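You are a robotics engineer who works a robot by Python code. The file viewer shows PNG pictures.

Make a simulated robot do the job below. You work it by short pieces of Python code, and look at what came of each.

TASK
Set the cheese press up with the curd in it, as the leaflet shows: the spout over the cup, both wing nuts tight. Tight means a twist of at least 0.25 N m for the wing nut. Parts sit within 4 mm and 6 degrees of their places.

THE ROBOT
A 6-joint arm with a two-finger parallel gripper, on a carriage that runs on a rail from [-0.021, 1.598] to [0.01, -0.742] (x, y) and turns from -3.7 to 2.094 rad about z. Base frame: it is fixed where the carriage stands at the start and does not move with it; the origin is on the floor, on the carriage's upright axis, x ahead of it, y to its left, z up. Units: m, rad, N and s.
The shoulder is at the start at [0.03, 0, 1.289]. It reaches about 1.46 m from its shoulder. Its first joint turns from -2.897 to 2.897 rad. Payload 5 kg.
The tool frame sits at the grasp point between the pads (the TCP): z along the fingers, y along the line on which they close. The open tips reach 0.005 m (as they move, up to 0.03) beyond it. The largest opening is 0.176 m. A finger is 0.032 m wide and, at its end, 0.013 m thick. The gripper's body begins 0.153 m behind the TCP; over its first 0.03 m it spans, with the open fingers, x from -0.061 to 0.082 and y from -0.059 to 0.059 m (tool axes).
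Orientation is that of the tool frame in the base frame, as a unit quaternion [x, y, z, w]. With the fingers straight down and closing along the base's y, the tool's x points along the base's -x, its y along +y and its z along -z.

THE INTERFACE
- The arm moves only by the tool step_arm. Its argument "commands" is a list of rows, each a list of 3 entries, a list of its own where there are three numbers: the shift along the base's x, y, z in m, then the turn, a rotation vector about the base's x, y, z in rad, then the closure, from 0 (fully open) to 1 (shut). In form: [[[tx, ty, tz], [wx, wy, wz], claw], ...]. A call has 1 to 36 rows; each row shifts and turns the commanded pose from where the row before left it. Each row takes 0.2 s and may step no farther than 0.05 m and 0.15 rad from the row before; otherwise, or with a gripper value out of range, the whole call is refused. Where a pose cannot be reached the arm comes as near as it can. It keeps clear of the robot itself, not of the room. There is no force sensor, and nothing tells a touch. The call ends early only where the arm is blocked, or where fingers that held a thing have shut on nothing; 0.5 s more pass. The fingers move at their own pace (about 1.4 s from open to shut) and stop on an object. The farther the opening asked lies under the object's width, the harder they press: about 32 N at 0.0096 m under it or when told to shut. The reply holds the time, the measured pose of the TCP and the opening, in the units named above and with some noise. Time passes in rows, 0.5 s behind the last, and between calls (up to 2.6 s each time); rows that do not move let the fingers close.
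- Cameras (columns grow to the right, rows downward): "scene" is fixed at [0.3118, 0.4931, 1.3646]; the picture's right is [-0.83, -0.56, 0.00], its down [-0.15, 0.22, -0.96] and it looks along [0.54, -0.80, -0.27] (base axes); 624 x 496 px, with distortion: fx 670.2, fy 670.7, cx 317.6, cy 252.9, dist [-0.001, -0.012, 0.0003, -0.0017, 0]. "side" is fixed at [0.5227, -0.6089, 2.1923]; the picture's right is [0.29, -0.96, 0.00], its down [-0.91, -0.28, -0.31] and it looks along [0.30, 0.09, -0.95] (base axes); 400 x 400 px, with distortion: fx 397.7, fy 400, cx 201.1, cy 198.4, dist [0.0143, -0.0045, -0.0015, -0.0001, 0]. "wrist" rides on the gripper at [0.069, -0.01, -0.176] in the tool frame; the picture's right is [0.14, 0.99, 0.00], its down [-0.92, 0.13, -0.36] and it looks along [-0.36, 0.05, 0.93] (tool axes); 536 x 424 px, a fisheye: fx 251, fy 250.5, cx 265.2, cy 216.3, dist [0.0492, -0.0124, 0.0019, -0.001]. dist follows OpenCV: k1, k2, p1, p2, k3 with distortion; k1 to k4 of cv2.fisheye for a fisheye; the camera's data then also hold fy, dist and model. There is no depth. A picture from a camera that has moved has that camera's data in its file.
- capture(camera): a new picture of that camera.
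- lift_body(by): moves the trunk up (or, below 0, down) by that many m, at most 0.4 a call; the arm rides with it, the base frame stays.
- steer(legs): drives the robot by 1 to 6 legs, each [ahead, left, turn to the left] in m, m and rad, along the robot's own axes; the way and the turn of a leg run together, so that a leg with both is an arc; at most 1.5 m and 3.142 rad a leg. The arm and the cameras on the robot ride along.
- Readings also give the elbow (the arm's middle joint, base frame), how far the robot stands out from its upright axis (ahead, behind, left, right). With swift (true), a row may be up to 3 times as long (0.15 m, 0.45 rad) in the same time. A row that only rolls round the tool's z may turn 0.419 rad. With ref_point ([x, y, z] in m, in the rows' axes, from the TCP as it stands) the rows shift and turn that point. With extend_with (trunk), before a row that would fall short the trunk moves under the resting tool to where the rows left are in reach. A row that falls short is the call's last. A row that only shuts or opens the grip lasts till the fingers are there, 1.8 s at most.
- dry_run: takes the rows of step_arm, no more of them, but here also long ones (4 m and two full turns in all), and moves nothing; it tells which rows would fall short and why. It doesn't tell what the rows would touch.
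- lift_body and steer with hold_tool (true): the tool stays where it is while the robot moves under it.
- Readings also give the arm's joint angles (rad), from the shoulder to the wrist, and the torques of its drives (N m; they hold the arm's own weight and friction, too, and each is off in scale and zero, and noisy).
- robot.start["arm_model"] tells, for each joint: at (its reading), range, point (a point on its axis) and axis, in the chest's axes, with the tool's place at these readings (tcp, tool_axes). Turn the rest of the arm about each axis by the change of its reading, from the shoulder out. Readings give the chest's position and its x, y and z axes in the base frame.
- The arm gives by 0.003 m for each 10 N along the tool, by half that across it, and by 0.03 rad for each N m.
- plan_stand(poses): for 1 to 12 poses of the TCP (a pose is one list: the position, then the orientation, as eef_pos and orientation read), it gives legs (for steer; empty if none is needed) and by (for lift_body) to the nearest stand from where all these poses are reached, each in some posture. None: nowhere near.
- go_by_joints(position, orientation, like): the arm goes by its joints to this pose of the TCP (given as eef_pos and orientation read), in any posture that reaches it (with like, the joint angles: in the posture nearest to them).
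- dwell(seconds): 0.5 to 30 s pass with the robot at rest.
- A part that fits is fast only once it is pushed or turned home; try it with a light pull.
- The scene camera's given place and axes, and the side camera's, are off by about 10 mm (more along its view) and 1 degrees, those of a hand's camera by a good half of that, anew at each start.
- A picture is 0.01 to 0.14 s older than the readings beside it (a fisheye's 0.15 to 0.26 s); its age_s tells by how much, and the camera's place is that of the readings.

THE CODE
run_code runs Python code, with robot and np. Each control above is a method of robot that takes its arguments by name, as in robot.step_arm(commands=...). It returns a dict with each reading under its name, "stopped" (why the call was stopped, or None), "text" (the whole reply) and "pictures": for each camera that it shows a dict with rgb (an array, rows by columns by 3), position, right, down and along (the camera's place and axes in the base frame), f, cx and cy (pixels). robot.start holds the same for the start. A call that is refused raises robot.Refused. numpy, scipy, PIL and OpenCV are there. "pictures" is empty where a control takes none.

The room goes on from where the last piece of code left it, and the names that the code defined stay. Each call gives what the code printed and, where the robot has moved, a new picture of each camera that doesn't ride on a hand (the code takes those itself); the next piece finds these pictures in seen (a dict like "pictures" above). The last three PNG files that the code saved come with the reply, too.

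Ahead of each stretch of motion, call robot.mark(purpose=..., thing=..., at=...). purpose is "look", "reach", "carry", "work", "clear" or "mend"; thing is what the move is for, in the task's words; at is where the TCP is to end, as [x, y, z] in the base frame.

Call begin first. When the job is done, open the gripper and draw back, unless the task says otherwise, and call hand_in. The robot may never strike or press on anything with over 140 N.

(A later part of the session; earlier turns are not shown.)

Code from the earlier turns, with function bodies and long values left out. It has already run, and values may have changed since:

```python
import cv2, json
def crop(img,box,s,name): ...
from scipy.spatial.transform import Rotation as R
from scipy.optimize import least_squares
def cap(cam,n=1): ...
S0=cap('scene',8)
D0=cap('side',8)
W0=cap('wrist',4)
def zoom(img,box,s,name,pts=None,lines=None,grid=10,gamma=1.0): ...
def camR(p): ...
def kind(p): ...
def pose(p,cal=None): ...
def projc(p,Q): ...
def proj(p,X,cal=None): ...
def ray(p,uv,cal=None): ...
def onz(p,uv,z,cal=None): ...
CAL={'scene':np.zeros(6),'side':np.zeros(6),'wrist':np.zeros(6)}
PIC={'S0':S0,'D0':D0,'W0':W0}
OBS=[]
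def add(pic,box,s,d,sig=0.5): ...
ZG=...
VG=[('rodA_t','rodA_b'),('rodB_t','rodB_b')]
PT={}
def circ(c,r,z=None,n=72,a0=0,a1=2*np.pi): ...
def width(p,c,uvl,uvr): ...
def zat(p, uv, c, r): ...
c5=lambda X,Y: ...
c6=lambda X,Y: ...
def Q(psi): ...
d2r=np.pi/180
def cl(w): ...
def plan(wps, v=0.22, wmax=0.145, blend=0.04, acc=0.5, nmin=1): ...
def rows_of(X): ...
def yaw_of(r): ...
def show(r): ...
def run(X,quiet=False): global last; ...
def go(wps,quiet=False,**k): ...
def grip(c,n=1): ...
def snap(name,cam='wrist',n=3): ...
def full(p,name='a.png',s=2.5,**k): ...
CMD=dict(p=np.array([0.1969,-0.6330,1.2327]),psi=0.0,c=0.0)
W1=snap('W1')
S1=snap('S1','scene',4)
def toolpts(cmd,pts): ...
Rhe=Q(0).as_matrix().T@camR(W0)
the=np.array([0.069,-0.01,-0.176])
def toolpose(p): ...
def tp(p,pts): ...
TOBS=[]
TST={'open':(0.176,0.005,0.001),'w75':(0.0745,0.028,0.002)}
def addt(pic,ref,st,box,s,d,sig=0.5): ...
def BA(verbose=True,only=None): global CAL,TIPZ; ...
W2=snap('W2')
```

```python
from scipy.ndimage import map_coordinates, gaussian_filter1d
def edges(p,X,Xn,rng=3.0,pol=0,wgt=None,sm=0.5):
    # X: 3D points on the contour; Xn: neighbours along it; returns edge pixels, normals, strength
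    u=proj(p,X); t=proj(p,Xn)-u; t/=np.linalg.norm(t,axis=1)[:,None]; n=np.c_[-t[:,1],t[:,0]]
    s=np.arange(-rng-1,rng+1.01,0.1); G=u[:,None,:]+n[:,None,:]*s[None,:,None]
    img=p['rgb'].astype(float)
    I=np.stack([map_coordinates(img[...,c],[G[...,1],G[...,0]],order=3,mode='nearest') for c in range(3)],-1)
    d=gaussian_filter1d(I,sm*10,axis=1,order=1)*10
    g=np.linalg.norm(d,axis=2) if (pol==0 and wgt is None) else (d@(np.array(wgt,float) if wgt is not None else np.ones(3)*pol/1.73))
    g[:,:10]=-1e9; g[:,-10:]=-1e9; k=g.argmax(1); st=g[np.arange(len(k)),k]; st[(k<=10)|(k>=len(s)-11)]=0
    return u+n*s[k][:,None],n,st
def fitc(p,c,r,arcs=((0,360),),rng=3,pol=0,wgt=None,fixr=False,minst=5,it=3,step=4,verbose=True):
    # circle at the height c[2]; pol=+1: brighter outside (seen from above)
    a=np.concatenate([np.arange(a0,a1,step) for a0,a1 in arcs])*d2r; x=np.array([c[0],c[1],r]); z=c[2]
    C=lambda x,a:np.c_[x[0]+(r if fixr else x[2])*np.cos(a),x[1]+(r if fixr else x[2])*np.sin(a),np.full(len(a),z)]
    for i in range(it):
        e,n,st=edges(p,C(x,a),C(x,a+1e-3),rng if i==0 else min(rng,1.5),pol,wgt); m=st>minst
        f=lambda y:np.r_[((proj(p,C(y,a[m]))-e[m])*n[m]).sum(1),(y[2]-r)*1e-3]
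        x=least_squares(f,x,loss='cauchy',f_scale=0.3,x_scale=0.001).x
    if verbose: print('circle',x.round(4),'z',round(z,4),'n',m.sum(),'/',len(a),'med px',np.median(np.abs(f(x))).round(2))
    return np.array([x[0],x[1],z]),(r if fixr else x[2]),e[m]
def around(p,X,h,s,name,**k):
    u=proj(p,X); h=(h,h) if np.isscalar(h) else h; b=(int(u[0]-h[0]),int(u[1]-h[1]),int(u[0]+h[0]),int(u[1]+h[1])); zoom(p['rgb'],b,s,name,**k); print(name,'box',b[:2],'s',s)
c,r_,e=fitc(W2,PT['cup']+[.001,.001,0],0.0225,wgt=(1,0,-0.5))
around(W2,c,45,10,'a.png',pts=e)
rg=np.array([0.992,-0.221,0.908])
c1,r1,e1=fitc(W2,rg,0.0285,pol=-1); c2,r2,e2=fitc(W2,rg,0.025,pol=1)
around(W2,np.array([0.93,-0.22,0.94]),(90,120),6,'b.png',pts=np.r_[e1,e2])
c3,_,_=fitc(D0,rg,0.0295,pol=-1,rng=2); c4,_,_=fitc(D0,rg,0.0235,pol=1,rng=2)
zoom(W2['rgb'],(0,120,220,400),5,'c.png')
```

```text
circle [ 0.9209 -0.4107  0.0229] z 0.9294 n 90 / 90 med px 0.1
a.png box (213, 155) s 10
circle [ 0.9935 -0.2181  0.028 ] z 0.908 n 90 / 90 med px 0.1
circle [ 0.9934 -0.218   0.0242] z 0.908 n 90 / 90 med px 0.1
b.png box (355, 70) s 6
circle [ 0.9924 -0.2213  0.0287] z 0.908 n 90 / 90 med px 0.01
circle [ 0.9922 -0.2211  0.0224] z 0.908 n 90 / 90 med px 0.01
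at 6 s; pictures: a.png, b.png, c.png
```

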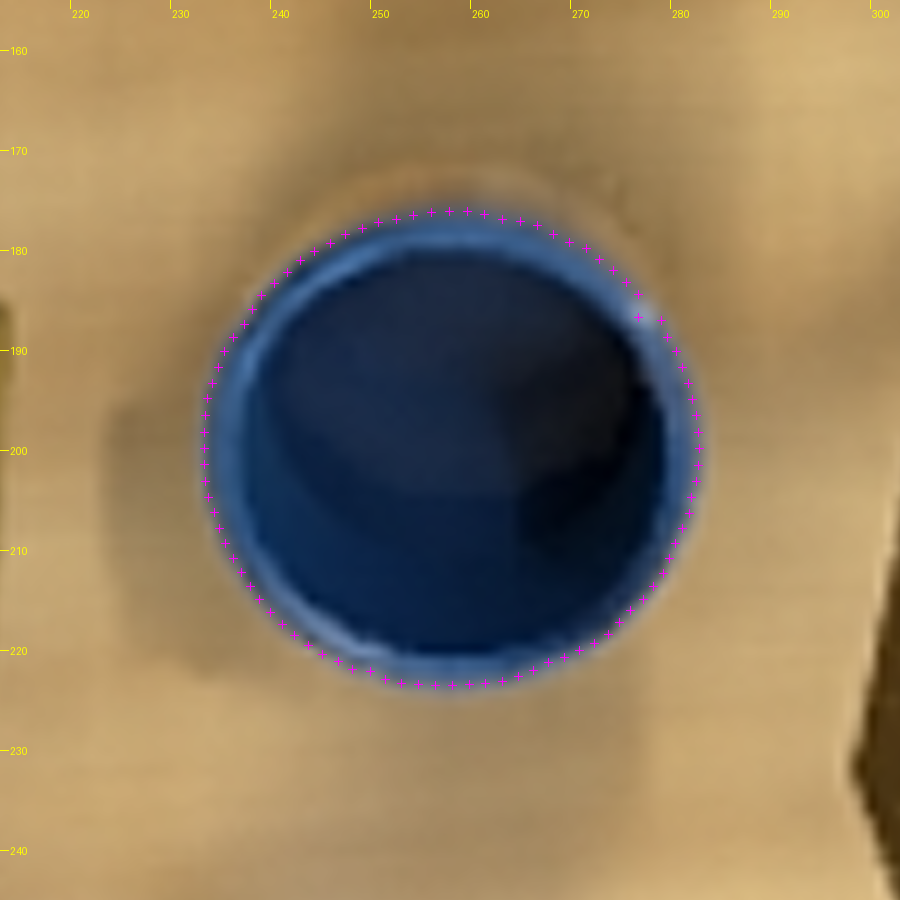

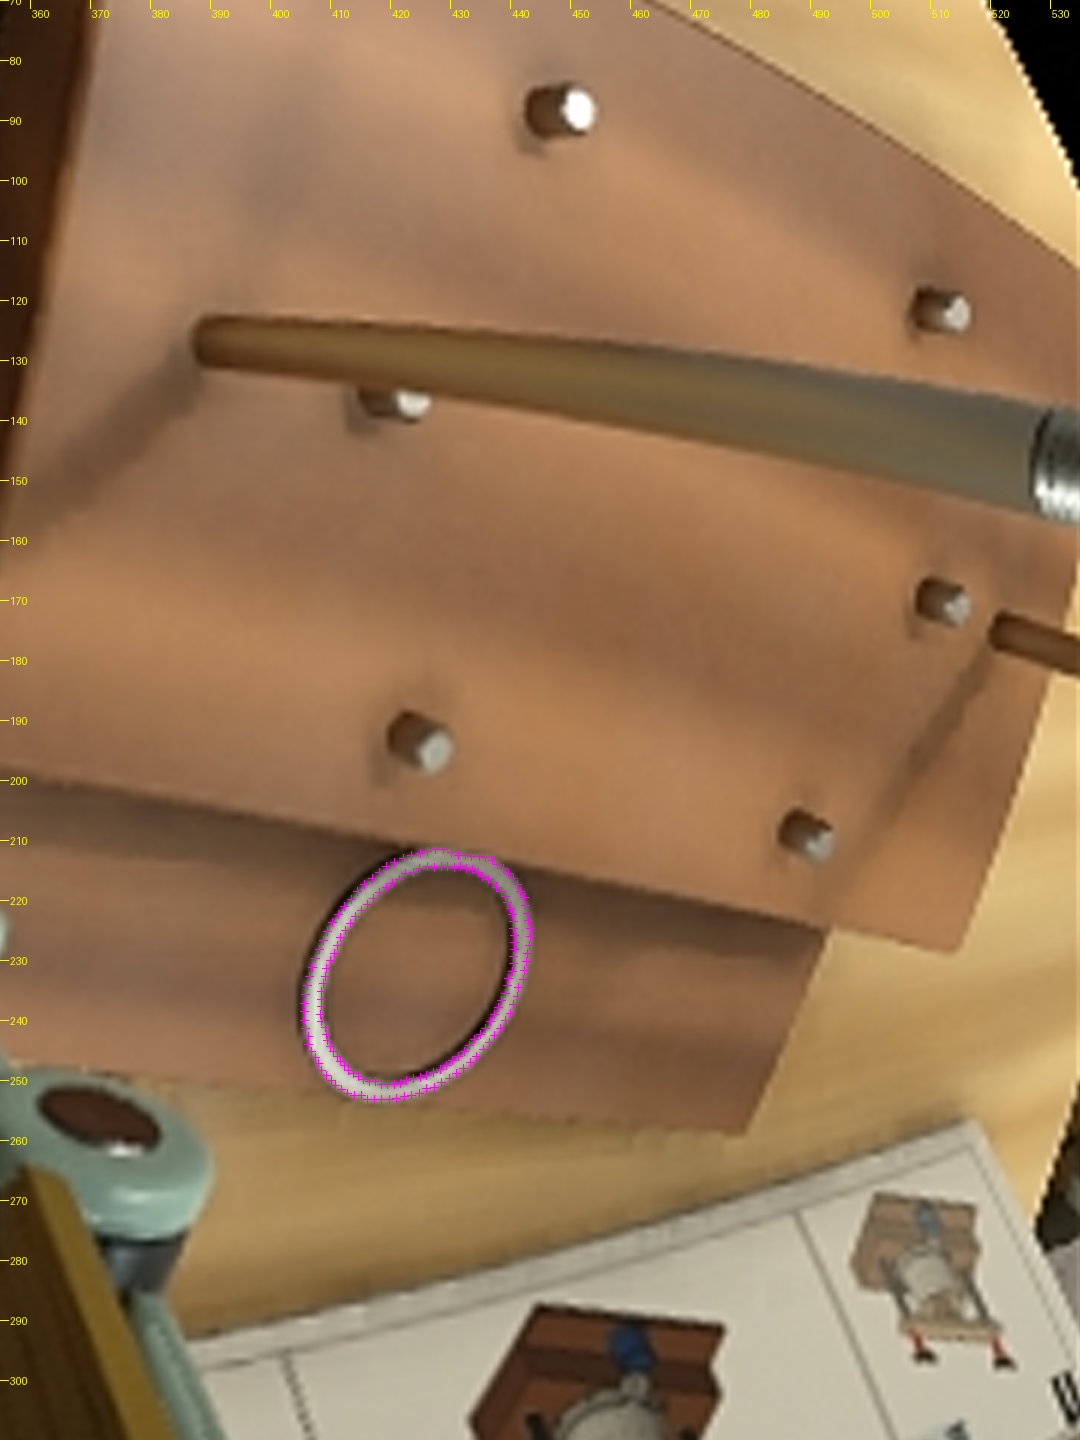

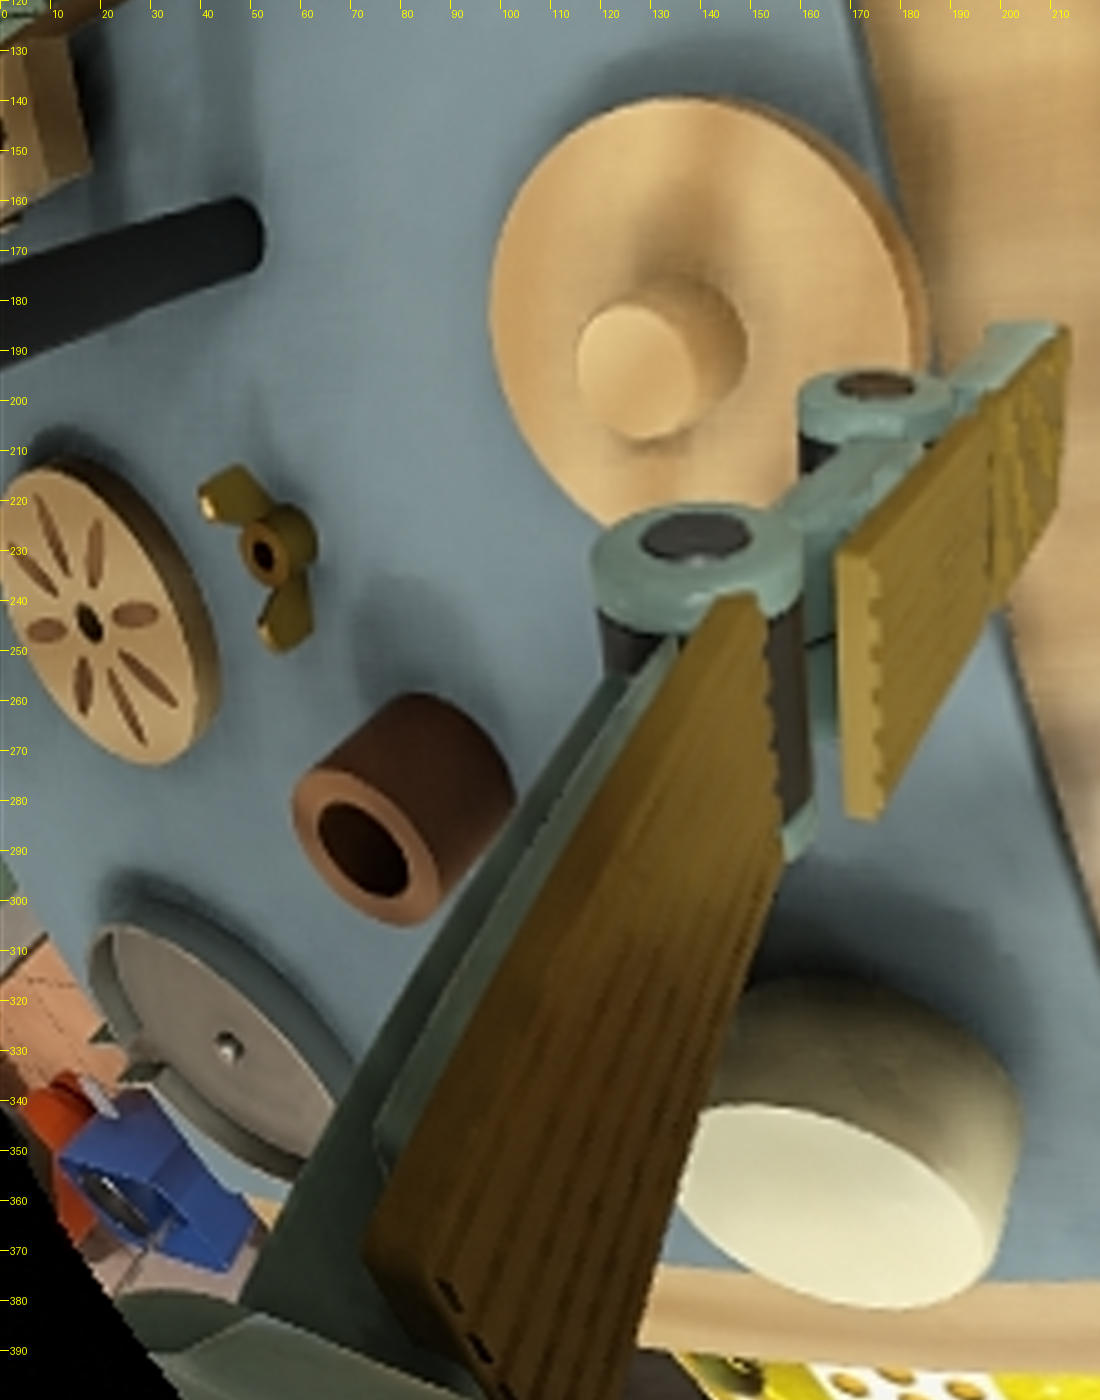

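```python
def addp(pic,name,X,sig=0.3): OBS.append((pic,name,proj(PIC[pic],X),sig))
addp('W2','ring',(c1+c2)/2); addp('D0','ring',(c3+c4)/2,0.2)
ci,ri,e=fitc(W2,c,0.0195,pol=1); addp('W2','cup',ci)
c5_,_,e=fitc(W1,c1,0.028,arcs=((-40,90),),pol=-1,fixr=True); c6_,_,e=fitc(W1,c1,0.0238,arcs=((-40,90),),pol=1,fixr=True); addp('W1','ring',(c5_+c6_)/2,0.4)
add('W2',(355,70),6,dict(p4=(561,111),p3=(941,310),p2=(943,602),p1=(806,835),p6=(421,742),rodB_b=(212,341),bA1=(961,953),lA=(746,1136)),0.4)
add('W2',(0,120),5,dict(knob=(638,372),nut2=(263,553),disc=(90,623),spacer=(363,848),traypin=(228,1048)),0.4)
add('W2',(0,0),2.5,dict(bB0=(938,84),bB1=(863,490),mat0=(399,154),leafR=(692,777)),0.8)
BA()
```

```text
circle [ 0.9211 -0.4106  0.0198] z 0.9294 n 82 / 90 med px 0.1
circle [ 0.9954 -0.22    0.028 ] z 0.908 n 33 / 33 med px 0.09
circle [ 0.9949 -0.2204  0.0238] z 0.908 n 33 / 33 med px 0.08
{'scene': array([ 0.0034, -0.0066,  0.0042, -0.0151,  0.0035, -0.0135]), 'side': array([ 0.0039,  0.0035, -0.0126, -0.0022,  0.0056,  0.0029]), 'wrist': array([ 0.0061, -0.0024,  0.0102,  0.0071,  0.0031, -0.0009])} [0.0016 0.0022 0.0023 0.0018 0.0014 0.0015 0.0046 0.0045 0.0023 0.0034 0.0034 0.0015 0.0003 0.0004 0.0011 0.0009 0.0011 0.001 ]
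tool ['open', 'w75'] [0.016  0.1765 0.0045 0.0743 0.0298] [-0.2 -0.2 -0.2 -0.2 -0.9  0.6 -1.   0.3  0.9 -0.6 -0.3 -0.6  1.3 -0.1 -0.1  0.1 -0.  -0.3 -1.2 -0.6]
bA0 [ 0.8526 -0.0514  0.948 ] [0.7 0.9 1.3] []
bA1 [ 0.9911 -0.0894  0.9479] [0.7 0.9 1.3] [('S0', (-0.4, -0.9))]
bB0 [ 0.7832 -0.2948  0.9476] [0.5 0.6 1.2] [('D0', (-0.0, -0.5)), ('W0', (-0.8, 0.7)), ('W2', (-0.2, -0.8))]
bB1 [ 0.9211 -0.3343  0.948 ] [0.7 0.6 1.3] []
cup [ 0.9209 -0.4106  0.9295] [0.5 0.3 1.5] []
curd [ 1.1088 -0.5629  0.9574] [1.4 0.9 1.7] []
disc [ 0.9341 -0.7742  0.9214] [0.7 1.5 1.6] []
h1 [ 0.7961 -0.7213  0.936 ] [0.7 1.1 1.5] []
h2 [ 0.7994 -0.9209  0.936 ] [0.9 1.5 1.5] []
knob [ 0.8922 -0.5293  0.9446] [0.5 0.7 1.6] [('S0', (-0.3, 1.0)), ('W0', (0.1, 1.2))]
lA [ 1.054  -0.1074  0.9098] [0.8 0.9 1.5] [('W2', (-0.6, -0.0))]
lB [ 0.9831 -0.3532  0.9097] [1.9 1.6 1.6] [('W0', (0.1, 0.7))]
leafR [ 1.0819 -0.411   0.8984] [1.1 0.7 1.6] [('S0', (-0.1, 0.6)), ('W2', (-0.5, -0.8))]
mat0 [ 0.7723 -0.4877  0.907 ] [0.5 0.6 1.4] [('W2', (-0.9, 0.1))]
mat2 [ 1.216  -0.9506  0.907 ] [2.5 2.2 1.6] []
mould [ 0.9079 -0.9094  0.9934] [1.1 1.7 1.8] []
nut1 [ 1.0686 -0.6574  0.923 ] [1.2 1.1 1.6] []
nut2 [ 0.9217 -0.6752  0.923 ] [0.7 1.3 1.5] []
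p1 [ 0.954  -0.1595  0.9531] [0.6 0.8 1.2] []
p2 [ 0.9116 -0.1258  0.9532] [0.5 0.8 1.2] []
p3 [ 0.8576 -0.132   0.9532] [0.5 0.8 1.2] []
p4 [ 0.8302 -0.228   0.953 ] [0.4 0.6 1.2] []
p5 [ 0.8728 -0.262   0.9531] [0.7 0.7 1.3] []
p6 [ 0.9264 -0.2557  0.9531] [0.5 0.6 1.2] []
ring [ 0.9895 -0.2225  0.9147] [1.2 1.3 2.2] []
rodA_b [ 0.9203 -0.0979  0.9483] [0.7 0.8 1.3] []
rodA_t [ 0.9203 -0.098   1.1054] [0.7 0.8 1.2] []
rodB_b [ 0.8646 -0.29    0.9481] [0.4 0.4 1.2] []
rodB_t [ 0.8647 -0.29    1.1058] [0.4 0.5 1.2] []
sl1 [ 0.8439 -0.661   1.028 ] [1.1 1.3 1.4] []
sl2 [ 0.8436 -0.7164  1.0279] [0.8 1.1 1.4] []
spacer [ 0.9938 -0.6563  0.9485] [0.8 1.1 1.5] [('W0', (-0.6, 0.1))]
tab1 [ 0.7645 -0.9697  0.8979] [0.9 1.6 1.6] []
tab2 [ 1.2987 -0.9612  0.898 ] [2.  2.  1.7] [('W0', (0.1, -0.5))]
traypin [ 1.1084 -0.8405  0.9174] [1.3 1.8 1.8] []
at 6 s; pictures: none, as the robot has not moved
```

```python
OFF=np.array([0.0002,0.0009,-0.0003])
go([(np.array([0.9209,-0.4106,0.941])-OFF,-16,cl(0.064))],v=0.12)
grip(cl(0.038))
robot.mark(purpose='carry',thing='cup',at=[0.9895,-0.2225,0.950])
go([((0.922,-0.411,1.015),),((0.9893,-0.2234,1.015),),((0.9893,-0.2234,0.968),)],blend=0.035)
W3=snap('W3'); o,Rt=toolpose(W3); print(o,o-CMD['p'])
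full(W3,pts=proj(W3,np.array(list(PT.values()))),lines=[proj(W3,circ(PT['ring'],0.026)),proj(W3,circ(o-[0,0,0.0115],0.0225))])
around(W3,o-[0,0,0.02],55,10,'b.png',lines=[proj(W3,circ(PT['ring'],0.026)),proj(W3,circ(o-[0,0,0.0115],0.0198))])
```

```text
t 7.3 cmd [ 0.9207 -0.4115  0.9413] -16.0 err mm [ 1.  -0.5 -1. ] mrad [ 1.4 -4.2  2.2] w 0.0646 q [0.433, 1.091, 0.0, 1.196, 0.003, 0.853, -0.159] tau [-1.56, -80.69, 1.75, -15.67, 0.03, 0.01, -0.01] chest [-0.001, 0.0009, 1.2888] 
t 8.0 cmd [ 0.9207 -0.4115  0.9413] -16.0 err mm [ 1.  -0.5 -0.8] mrad [ 1.4 -4.2  2.2] w 0.0435 q [0.433, 1.091, 0.0, 1.197, 0.003, 0.852, -0.159] tau [-2.12, -80.12, 1.41, -15.98, -0.05, 0.21, 0.0] chest [-0.0009, 0.0008, 1.2888] 
t 9.5 cmd [ 0.9893 -0.2234  0.968 ] -16.0 err mm [ -38.3 -104.1   46.8] mrad [-4.   0.6  0.3] w 0.0382 q [0.34, 1.011, 0.0, 1.208, -0.005, 0.922, -0.058] tau [-2.08, -78.98, 1.59, -17.13, -0.31, 0.09, 0.1] chest [-0.0008, 0.0007, 1.2887] STOP stopped in row 5: the held thing left the tool; the commanded pose is now the measured one
clock: 9.5
eef_pos: [0.951, -0.3275, 1.0148]
orientation: [0.139, 0.99, -0.002, 0.0]
grip_width: 0.0382
joint angles: [0.34, 1.011, 0.0, 1.208, -0.005, 0.922, -0.058]
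joint torques: [-2.08, -78.98, 1.59, -17.13, -0.31, 0.09, 0.1]
elbow: [0.5688, -0.1908, 1.5935]
joints allow a turn about the tool's z of: [2.967, -2.967]
trunk travel left (down, up): [-0.256, 0.094]
robot x, y, heading: [-0.0008, 0.0009, 0.0]
stands out: [1.018, 0.247, 1.83, 0.974]
chest position: [-0.0008, 0.0007, 1.2887]
chest axes: [[1.0, -0.0004, 0.0], [0.0004, 1.0, 0.0], [0.0, 0.0, 1.0]]
stopped in row 5: the held thing left the tool; the commanded pose is now the measured one
Traceback (most recent call last):
  File "code17", line 6, in <module>
    go([((0.922,-0.411,1.015),),((0.9893,-0.2234,1.015),),((0.9893,-0.2234,0.968),)],blend=0.035)
    ~~^^^^^^^^^^^^^^^^^^^^^^^^^^^^^^^^^^^^^^^^^^^^^^^^^^^^^^^^^^^^^^^^^^^^^^^^^^^^^^^^^^^^^^^^^^^
RuntimeError: stopped
at 9 s; pictures: scene, side
```

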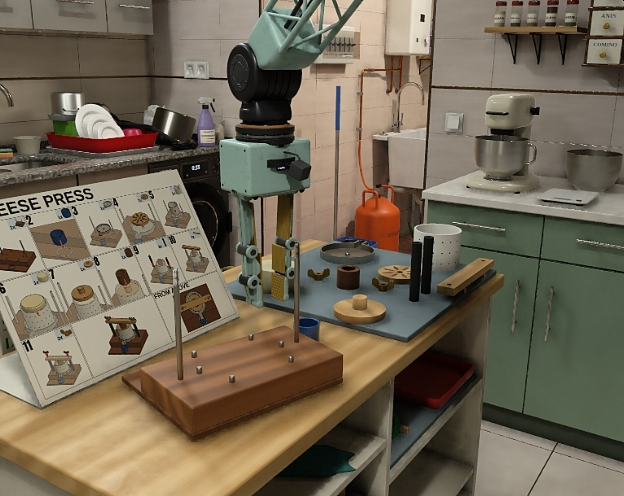

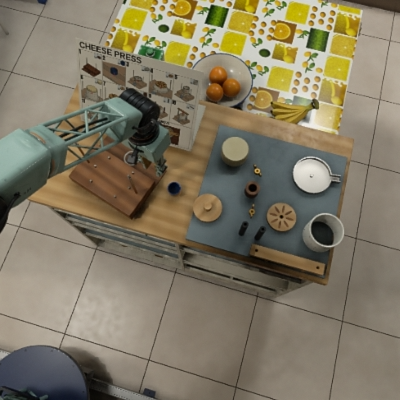

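```python
W3=snap('W3'); S3=snap('S3','scene',4); D3=snap('D3','side',4)
o,Rt=toolpose(W3); print(o,(R.from_matrix(Rt)*Q(-16*d2r).inv()).as_rotvec())
full(W3,pts=proj(W3,np.array(list(PT.values()))),lines=[proj(W3,circ(PT['cup'],0.0225))])
zoom(S3['rgb'],(220,230,350,350),9,'b.png',lines=[proj(S3,circ(PT['cup'],0.0225))],pts=proj(S3,tp(W3,[[sx*.016,sy*.0191,z] for sx in(-1,1) for sy in(-1,1) for z in (0.0298,)])))
around(W3,o-[0,0,0.02],55,10,'c.png',pts=proj(W3,tp(W3,[[sx*.016,sy*.0191,z] for sx in(-1,1) for sy in(-1,1) for z in (0.0298,)])))
```

```text
[ 0.95116074 -0.32655356  1.0152934 ] [-0.00484687  0.00078232  0.00153382]
c.png box (202, 158) s 10
at 9 s; pictures: a.png, b.png, c.png
```

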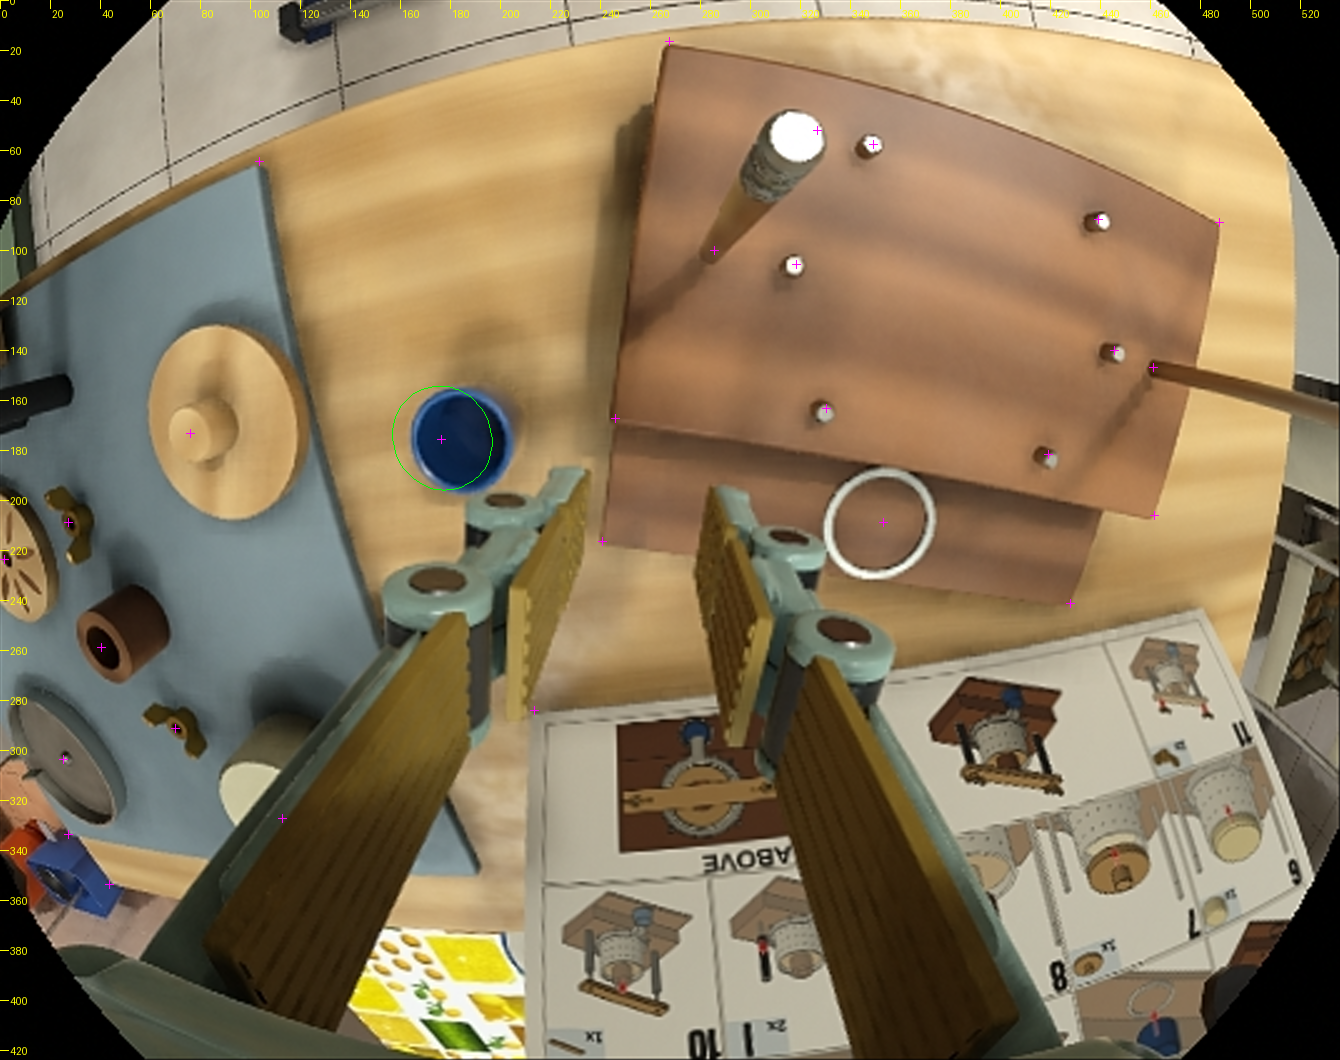

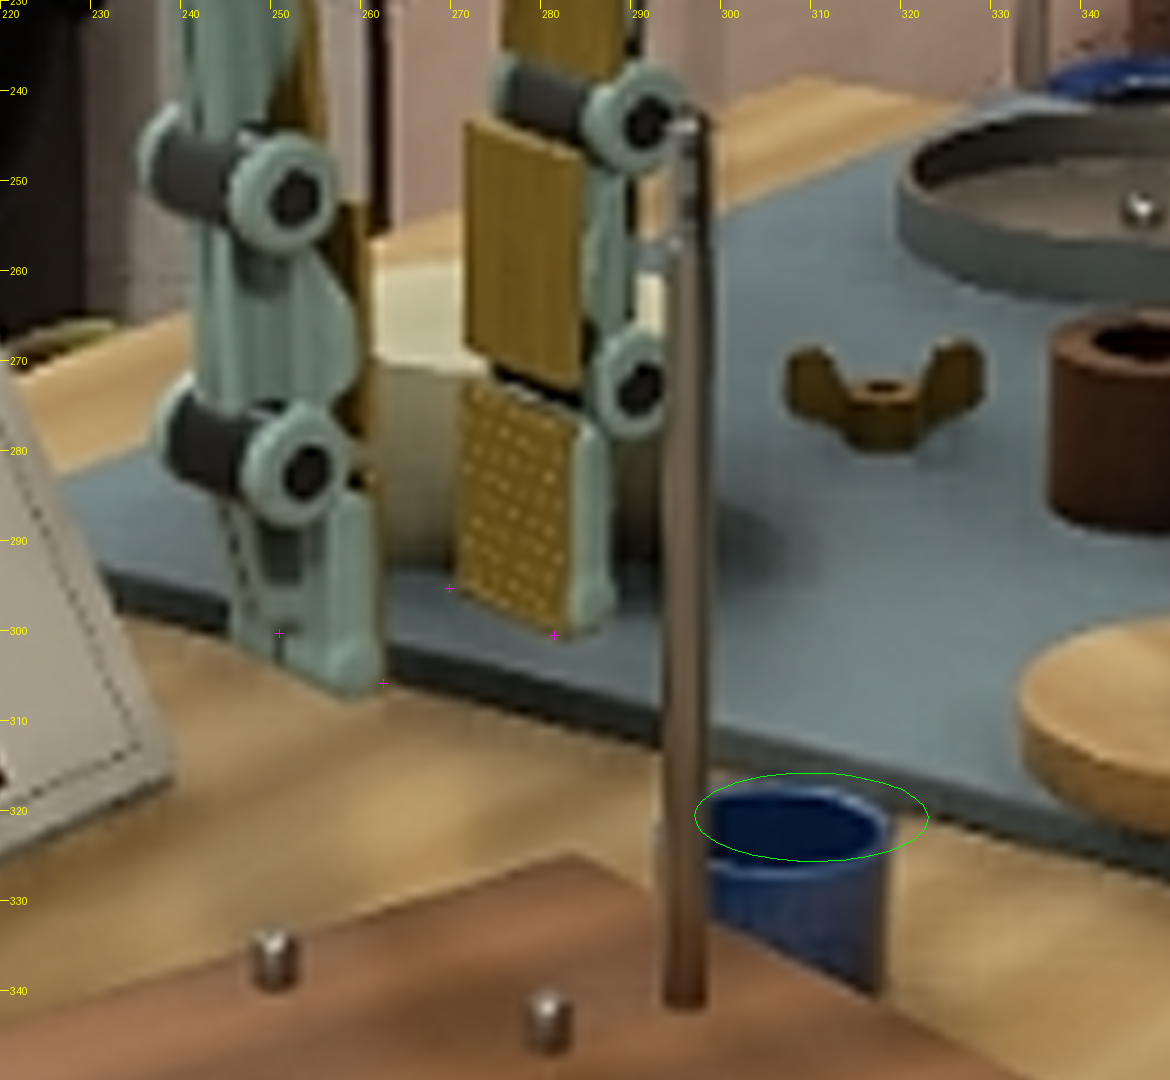

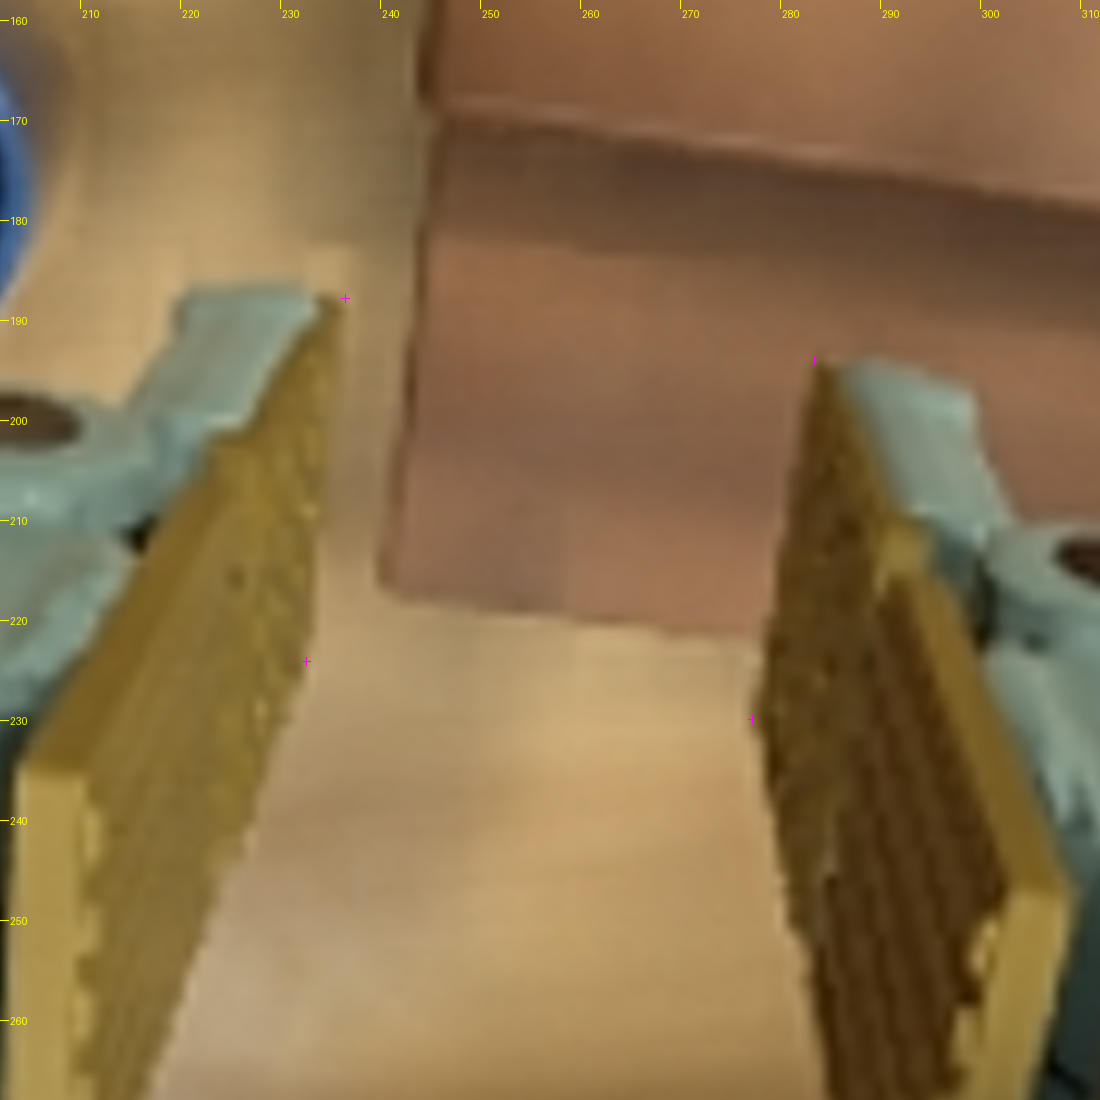

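```python
a_,_,_=fitc(D0,PT['cup'],0.0225,wgt=(1,0,-0.5),rng=2); b_,_,_=fitc(D3,PT['cup']+[0.003,0.009,0],0.0225,wgt=(1,0,-0.5),rng=2); c_,_,_=fitc(W3,PT['cup']+[0.003,0.009,0],0.0198,pol=1)
print(PT['cup']+b_-a_)
sv=dict(CMD); CMD.update(p=np.array([0.9207,-0.4115,0.9413]))
print([repr(x[2]) for x in rows_of(plan([((0.922,-0.411,1.015),),((0.9893,-0.2234,1.015),),((0.9893,-0.2234,0.968),)],blend=0.035))],cl(0.038)); CMD=sv
print(W1['age_s'],W2['age_s'],W3['age_s'])
```

```text
circle [ 0.9196 -0.4109  0.0218] z 0.9295 n 90 / 90 med px 0.11
circle [ 0.9217 -0.4013  0.0219] z 0.9295 n 90 / 90 med px 0.1
circle [ 0.9233 -0.4023  0.0197] z 0.9295 n 87 / 90 med px 0.1
[ 0.92291017 -0.40103978  0.92949967]
['0.7840909090909091', '0.7840909090909091', '0.7840909090909091', '0.7840909090909091', '0.7840909090909091', '0.7840909090909091', '0.7840909090909092', '0.7840909090909091', '0.7840909090909091'] 0.7840909090909091
0.185 0.188 0.205
at 9 s; pictures: none, as the robot has not moved
```

```python
TILT=np.zeros(3)  # pending small turn of the commanded pose, spread over the next move
def rows_of(X):
    global TILT
    n=len(X)-1; rows=[]; 
    for i in range(1,len(X)):
        w=np.array([0,0,X[i,3]-X[i-1,3]])
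        if TILT.any():
            m=max(1,n//2)
            if i<=m: w=(R.from_rotvec(w)*R.from_rotvec(R.from_rotvec([0,0,X[i-1,3]-X[0,3]]).apply(TILT/m))).as_rotvec()
        rows.append([[float(a) for a in (X[i]-X[i-1])[:3]],[float(a) for a in w],round(float(np.clip(X[i,4],0,1)),5)])
    TILT=np.zeros(3)
    return rows
def go(wps,quiet=False,settle=0,**k):
    X=plan(wps,**k)
    if settle: X=np.r_[X,np.tile(X[-1],(settle,1))]
    return run(X,quiet)
def tperr(p):
    o,Rt=toolpose(p); e=(R.from_matrix(Rt)*Q(p['cmd']['psi']).inv()).as_rotvec()
    print('tcp',o.round(4),'off mm',((o-p['cmd']['p'])*1000).round(2),'mrad',(e*1000).round(1)); return o,Rt
CMD.update(p=o.copy(),psi=-16*d2r+0.0015,c=cl(0.038)); TILT=np.array([0.0048,-0.0008,0])
robot.mark(purpose='mend',thing='cup',at=[0.923,-0.401,0.937])
go([((0.9229,-0.4012,1.005),-16,cl(0.064)),((0.9229,-0.4012,0.966),)],blend=0.03,settle=1)
W4=snap('W4'); o,Rt=tperr(W4)
c,r_,e=fitc(W4,np.array([0.9229,-0.401,0.9295]),0.0198,pol=1)
full(W4,pts=np.r_[e,proj(W4,np.array(list(PT.values())))])
```

```text
t 11.1 cmd [ 0.9229 -0.4012  0.966 ] -16.0 err mm [-0.3 -0.8 -1.3] mrad [-3.7  2.5  2.2] w 0.0634 q [0.422, 1.061, 0.0, 1.21, -0.005, 0.871, -0.141] tau [-1.71, -80.65, 1.55, -16.64, -0.04, 0.03, 0.04] chest [-0.0007, 0.0007, 1.2888] 
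tcp [ 0.9229 -0.4021  0.9649] off mm [ 0.02 -0.91 -1.11] mrad [-3.5  2.1  0.1]
circle [ 0.9242 -0.4013  0.0196] z 0.9295 n 81 / 90 med px 0.1
at 11 s; pictures: scene, side, a.png
```

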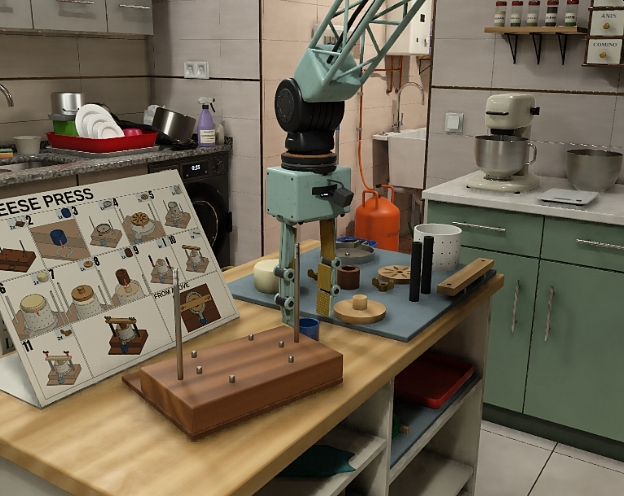

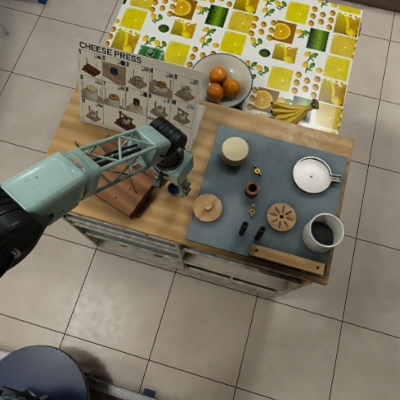

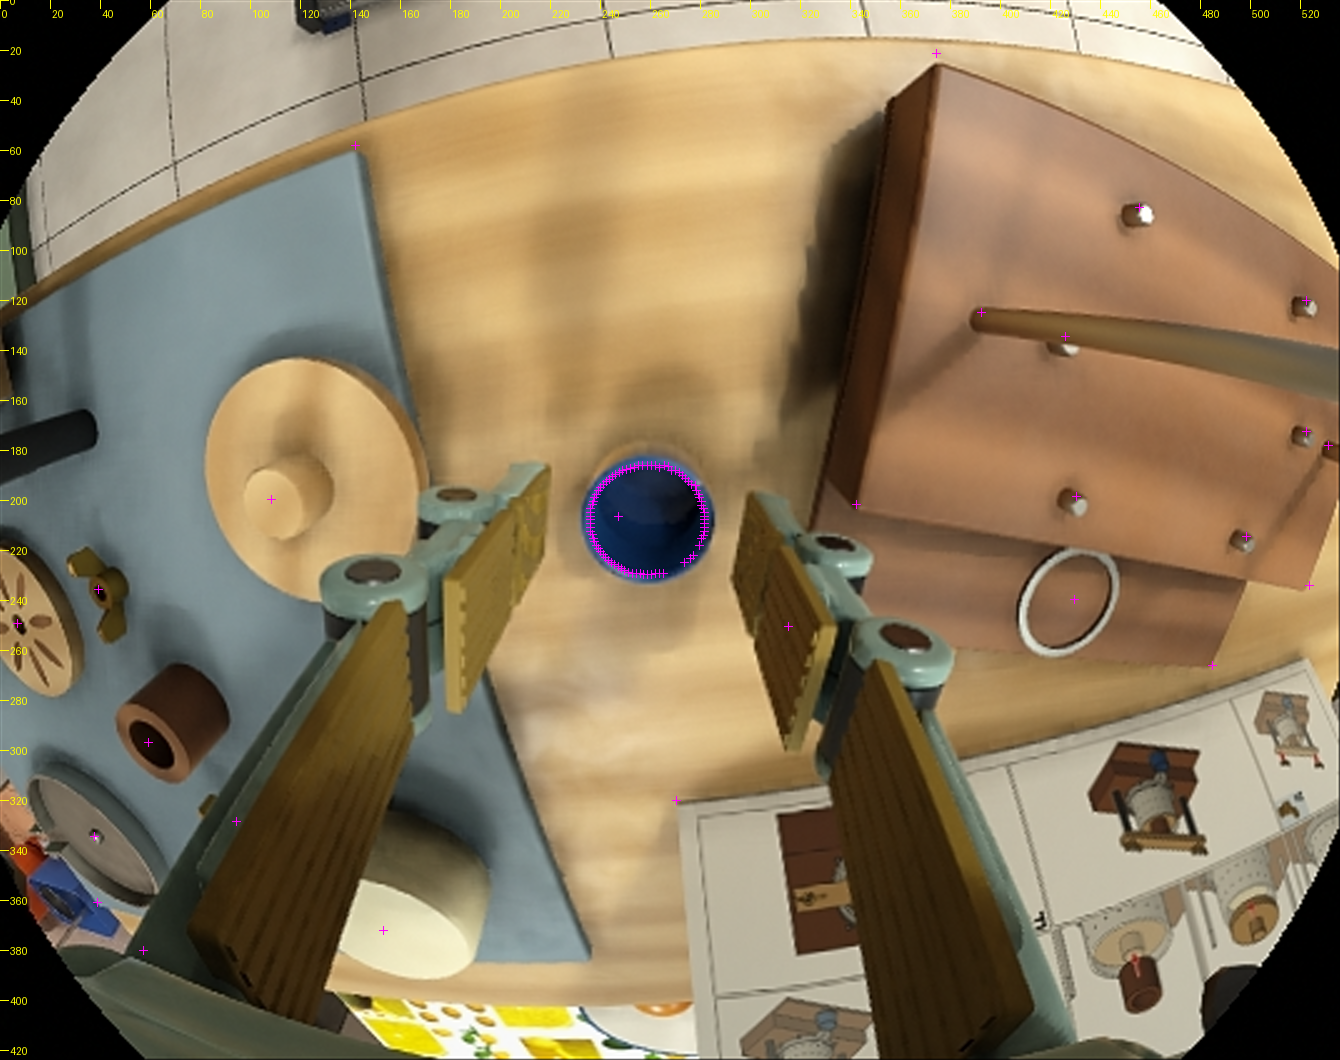

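```python
S4=snap('S4','scene',4); D4=snap('D4','side',4)
def shift(pa,pb,X,h=7,Xb=None):
    u=proj(pa,X); ub=proj(pb,X if Xb is None else Xb)
    A=cv2.getRectSubPix(cv2.cvtColor(pa['rgb'],cv2.COLOR_RGB2GRAY).astype(np.float32),(2*h+1,2*h+1),tuple(map(float,np.round(u))))
    B=cv2.cvtColor(pb['rgb'],cv2.COLOR_RGB2GRAY).astype(np.float32)
    M=np.array([[1,0,np.round(u[0])-h+ub[0]-u[0]],[0,1,np.round(u[1])-h+ub[1]-u[1]]],np.float32); M0=M.copy()
    try: cc,M=cv2.findTransformECC(A,B,M,cv2.MOTION_TRANSLATION,(3,100,1e-5),None,1)
    except Exception as ex: return None
    return (M[:,2]-M0[:,2]).round(2),round(cc,3)
for n in ['p1','p2','p3','p4','p5','p6','rodA_b','rodB_b','bA0','bB0','knob','h1','mat0']: print(n,shift(S0,S4,PT[n]),shift(D0,D4,PT[n]))
zoom(W4['rgb'],(340,10,536,280),5,'a.png',pts=proj(W4,np.array(list(PT.values()))))
zoom(W4['rgb'],(0,40,220,400),4,'b.png',pts=proj(W4,np.array(list(PT.values()))))
zoom(W3['rgb'],(230,0,536,260),5,'c.png',pts=proj(W3,np.array(list(PT.values()))))
```

```text
p1 (array([0.01, 0.01], dtype=float32), 1.0) (array([-0.23,  1.7 ], dtype=float32), 0.497)
p2 (array([-0.  , -0.01], dtype=float32), 1.0) None
p3 (array([-0.02,  0.01], dtype=float32), 1.0) (array([2.38, 0.83], dtype=float32), 0.58)
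p4 (array([-0.01,  0.06], dtype=float32), 0.99) (array([ 0.  , -0.01], dtype=float32), 0.997)
p5 (array([-0.03,  0.07], dtype=float32), 0.992) (array([0.1 , 0.05], dtype=float32), 0.99)
p6 (array([0.  , 0.01], dtype=float32), 1.0) (array([ 0.79, -0.09], dtype=float32), 0.566)
rodA_b (array([-0.01,  0.  ], dtype=float32), 1.0) None
rodB_b (array([0.  , 0.01], dtype=float32), 0.988) (array([-0.07, -0.11], dtype=float32), 0.99)
bA0 (array([-0.01, -0.02], dtype=float32), 0.999) (array([13.54,  0.26], dtype=float32), 0.707)
bB0 (array([-0.07, -0.02], dtype=float32), 0.983) (array([0.02, 0.01], dtype=float32), 0.982)
knob (array([-0.03,  0.04], dtype=float32), 0.997) (array([0.  , 0.02], dtype=float32), 0.994)
h1 (array([ 0.08, -0.12], dtype=float32), 0.97) (array([ 0.04, -0.03], dtype=float32), 0.973)
mat0 (array([-0.04,  0.  ], dtype=float32), 0.999) (array([0.13, 0.05], dtype=float32), 0.996)
at 11 s; pictures: a.png, b.png, c.png
```

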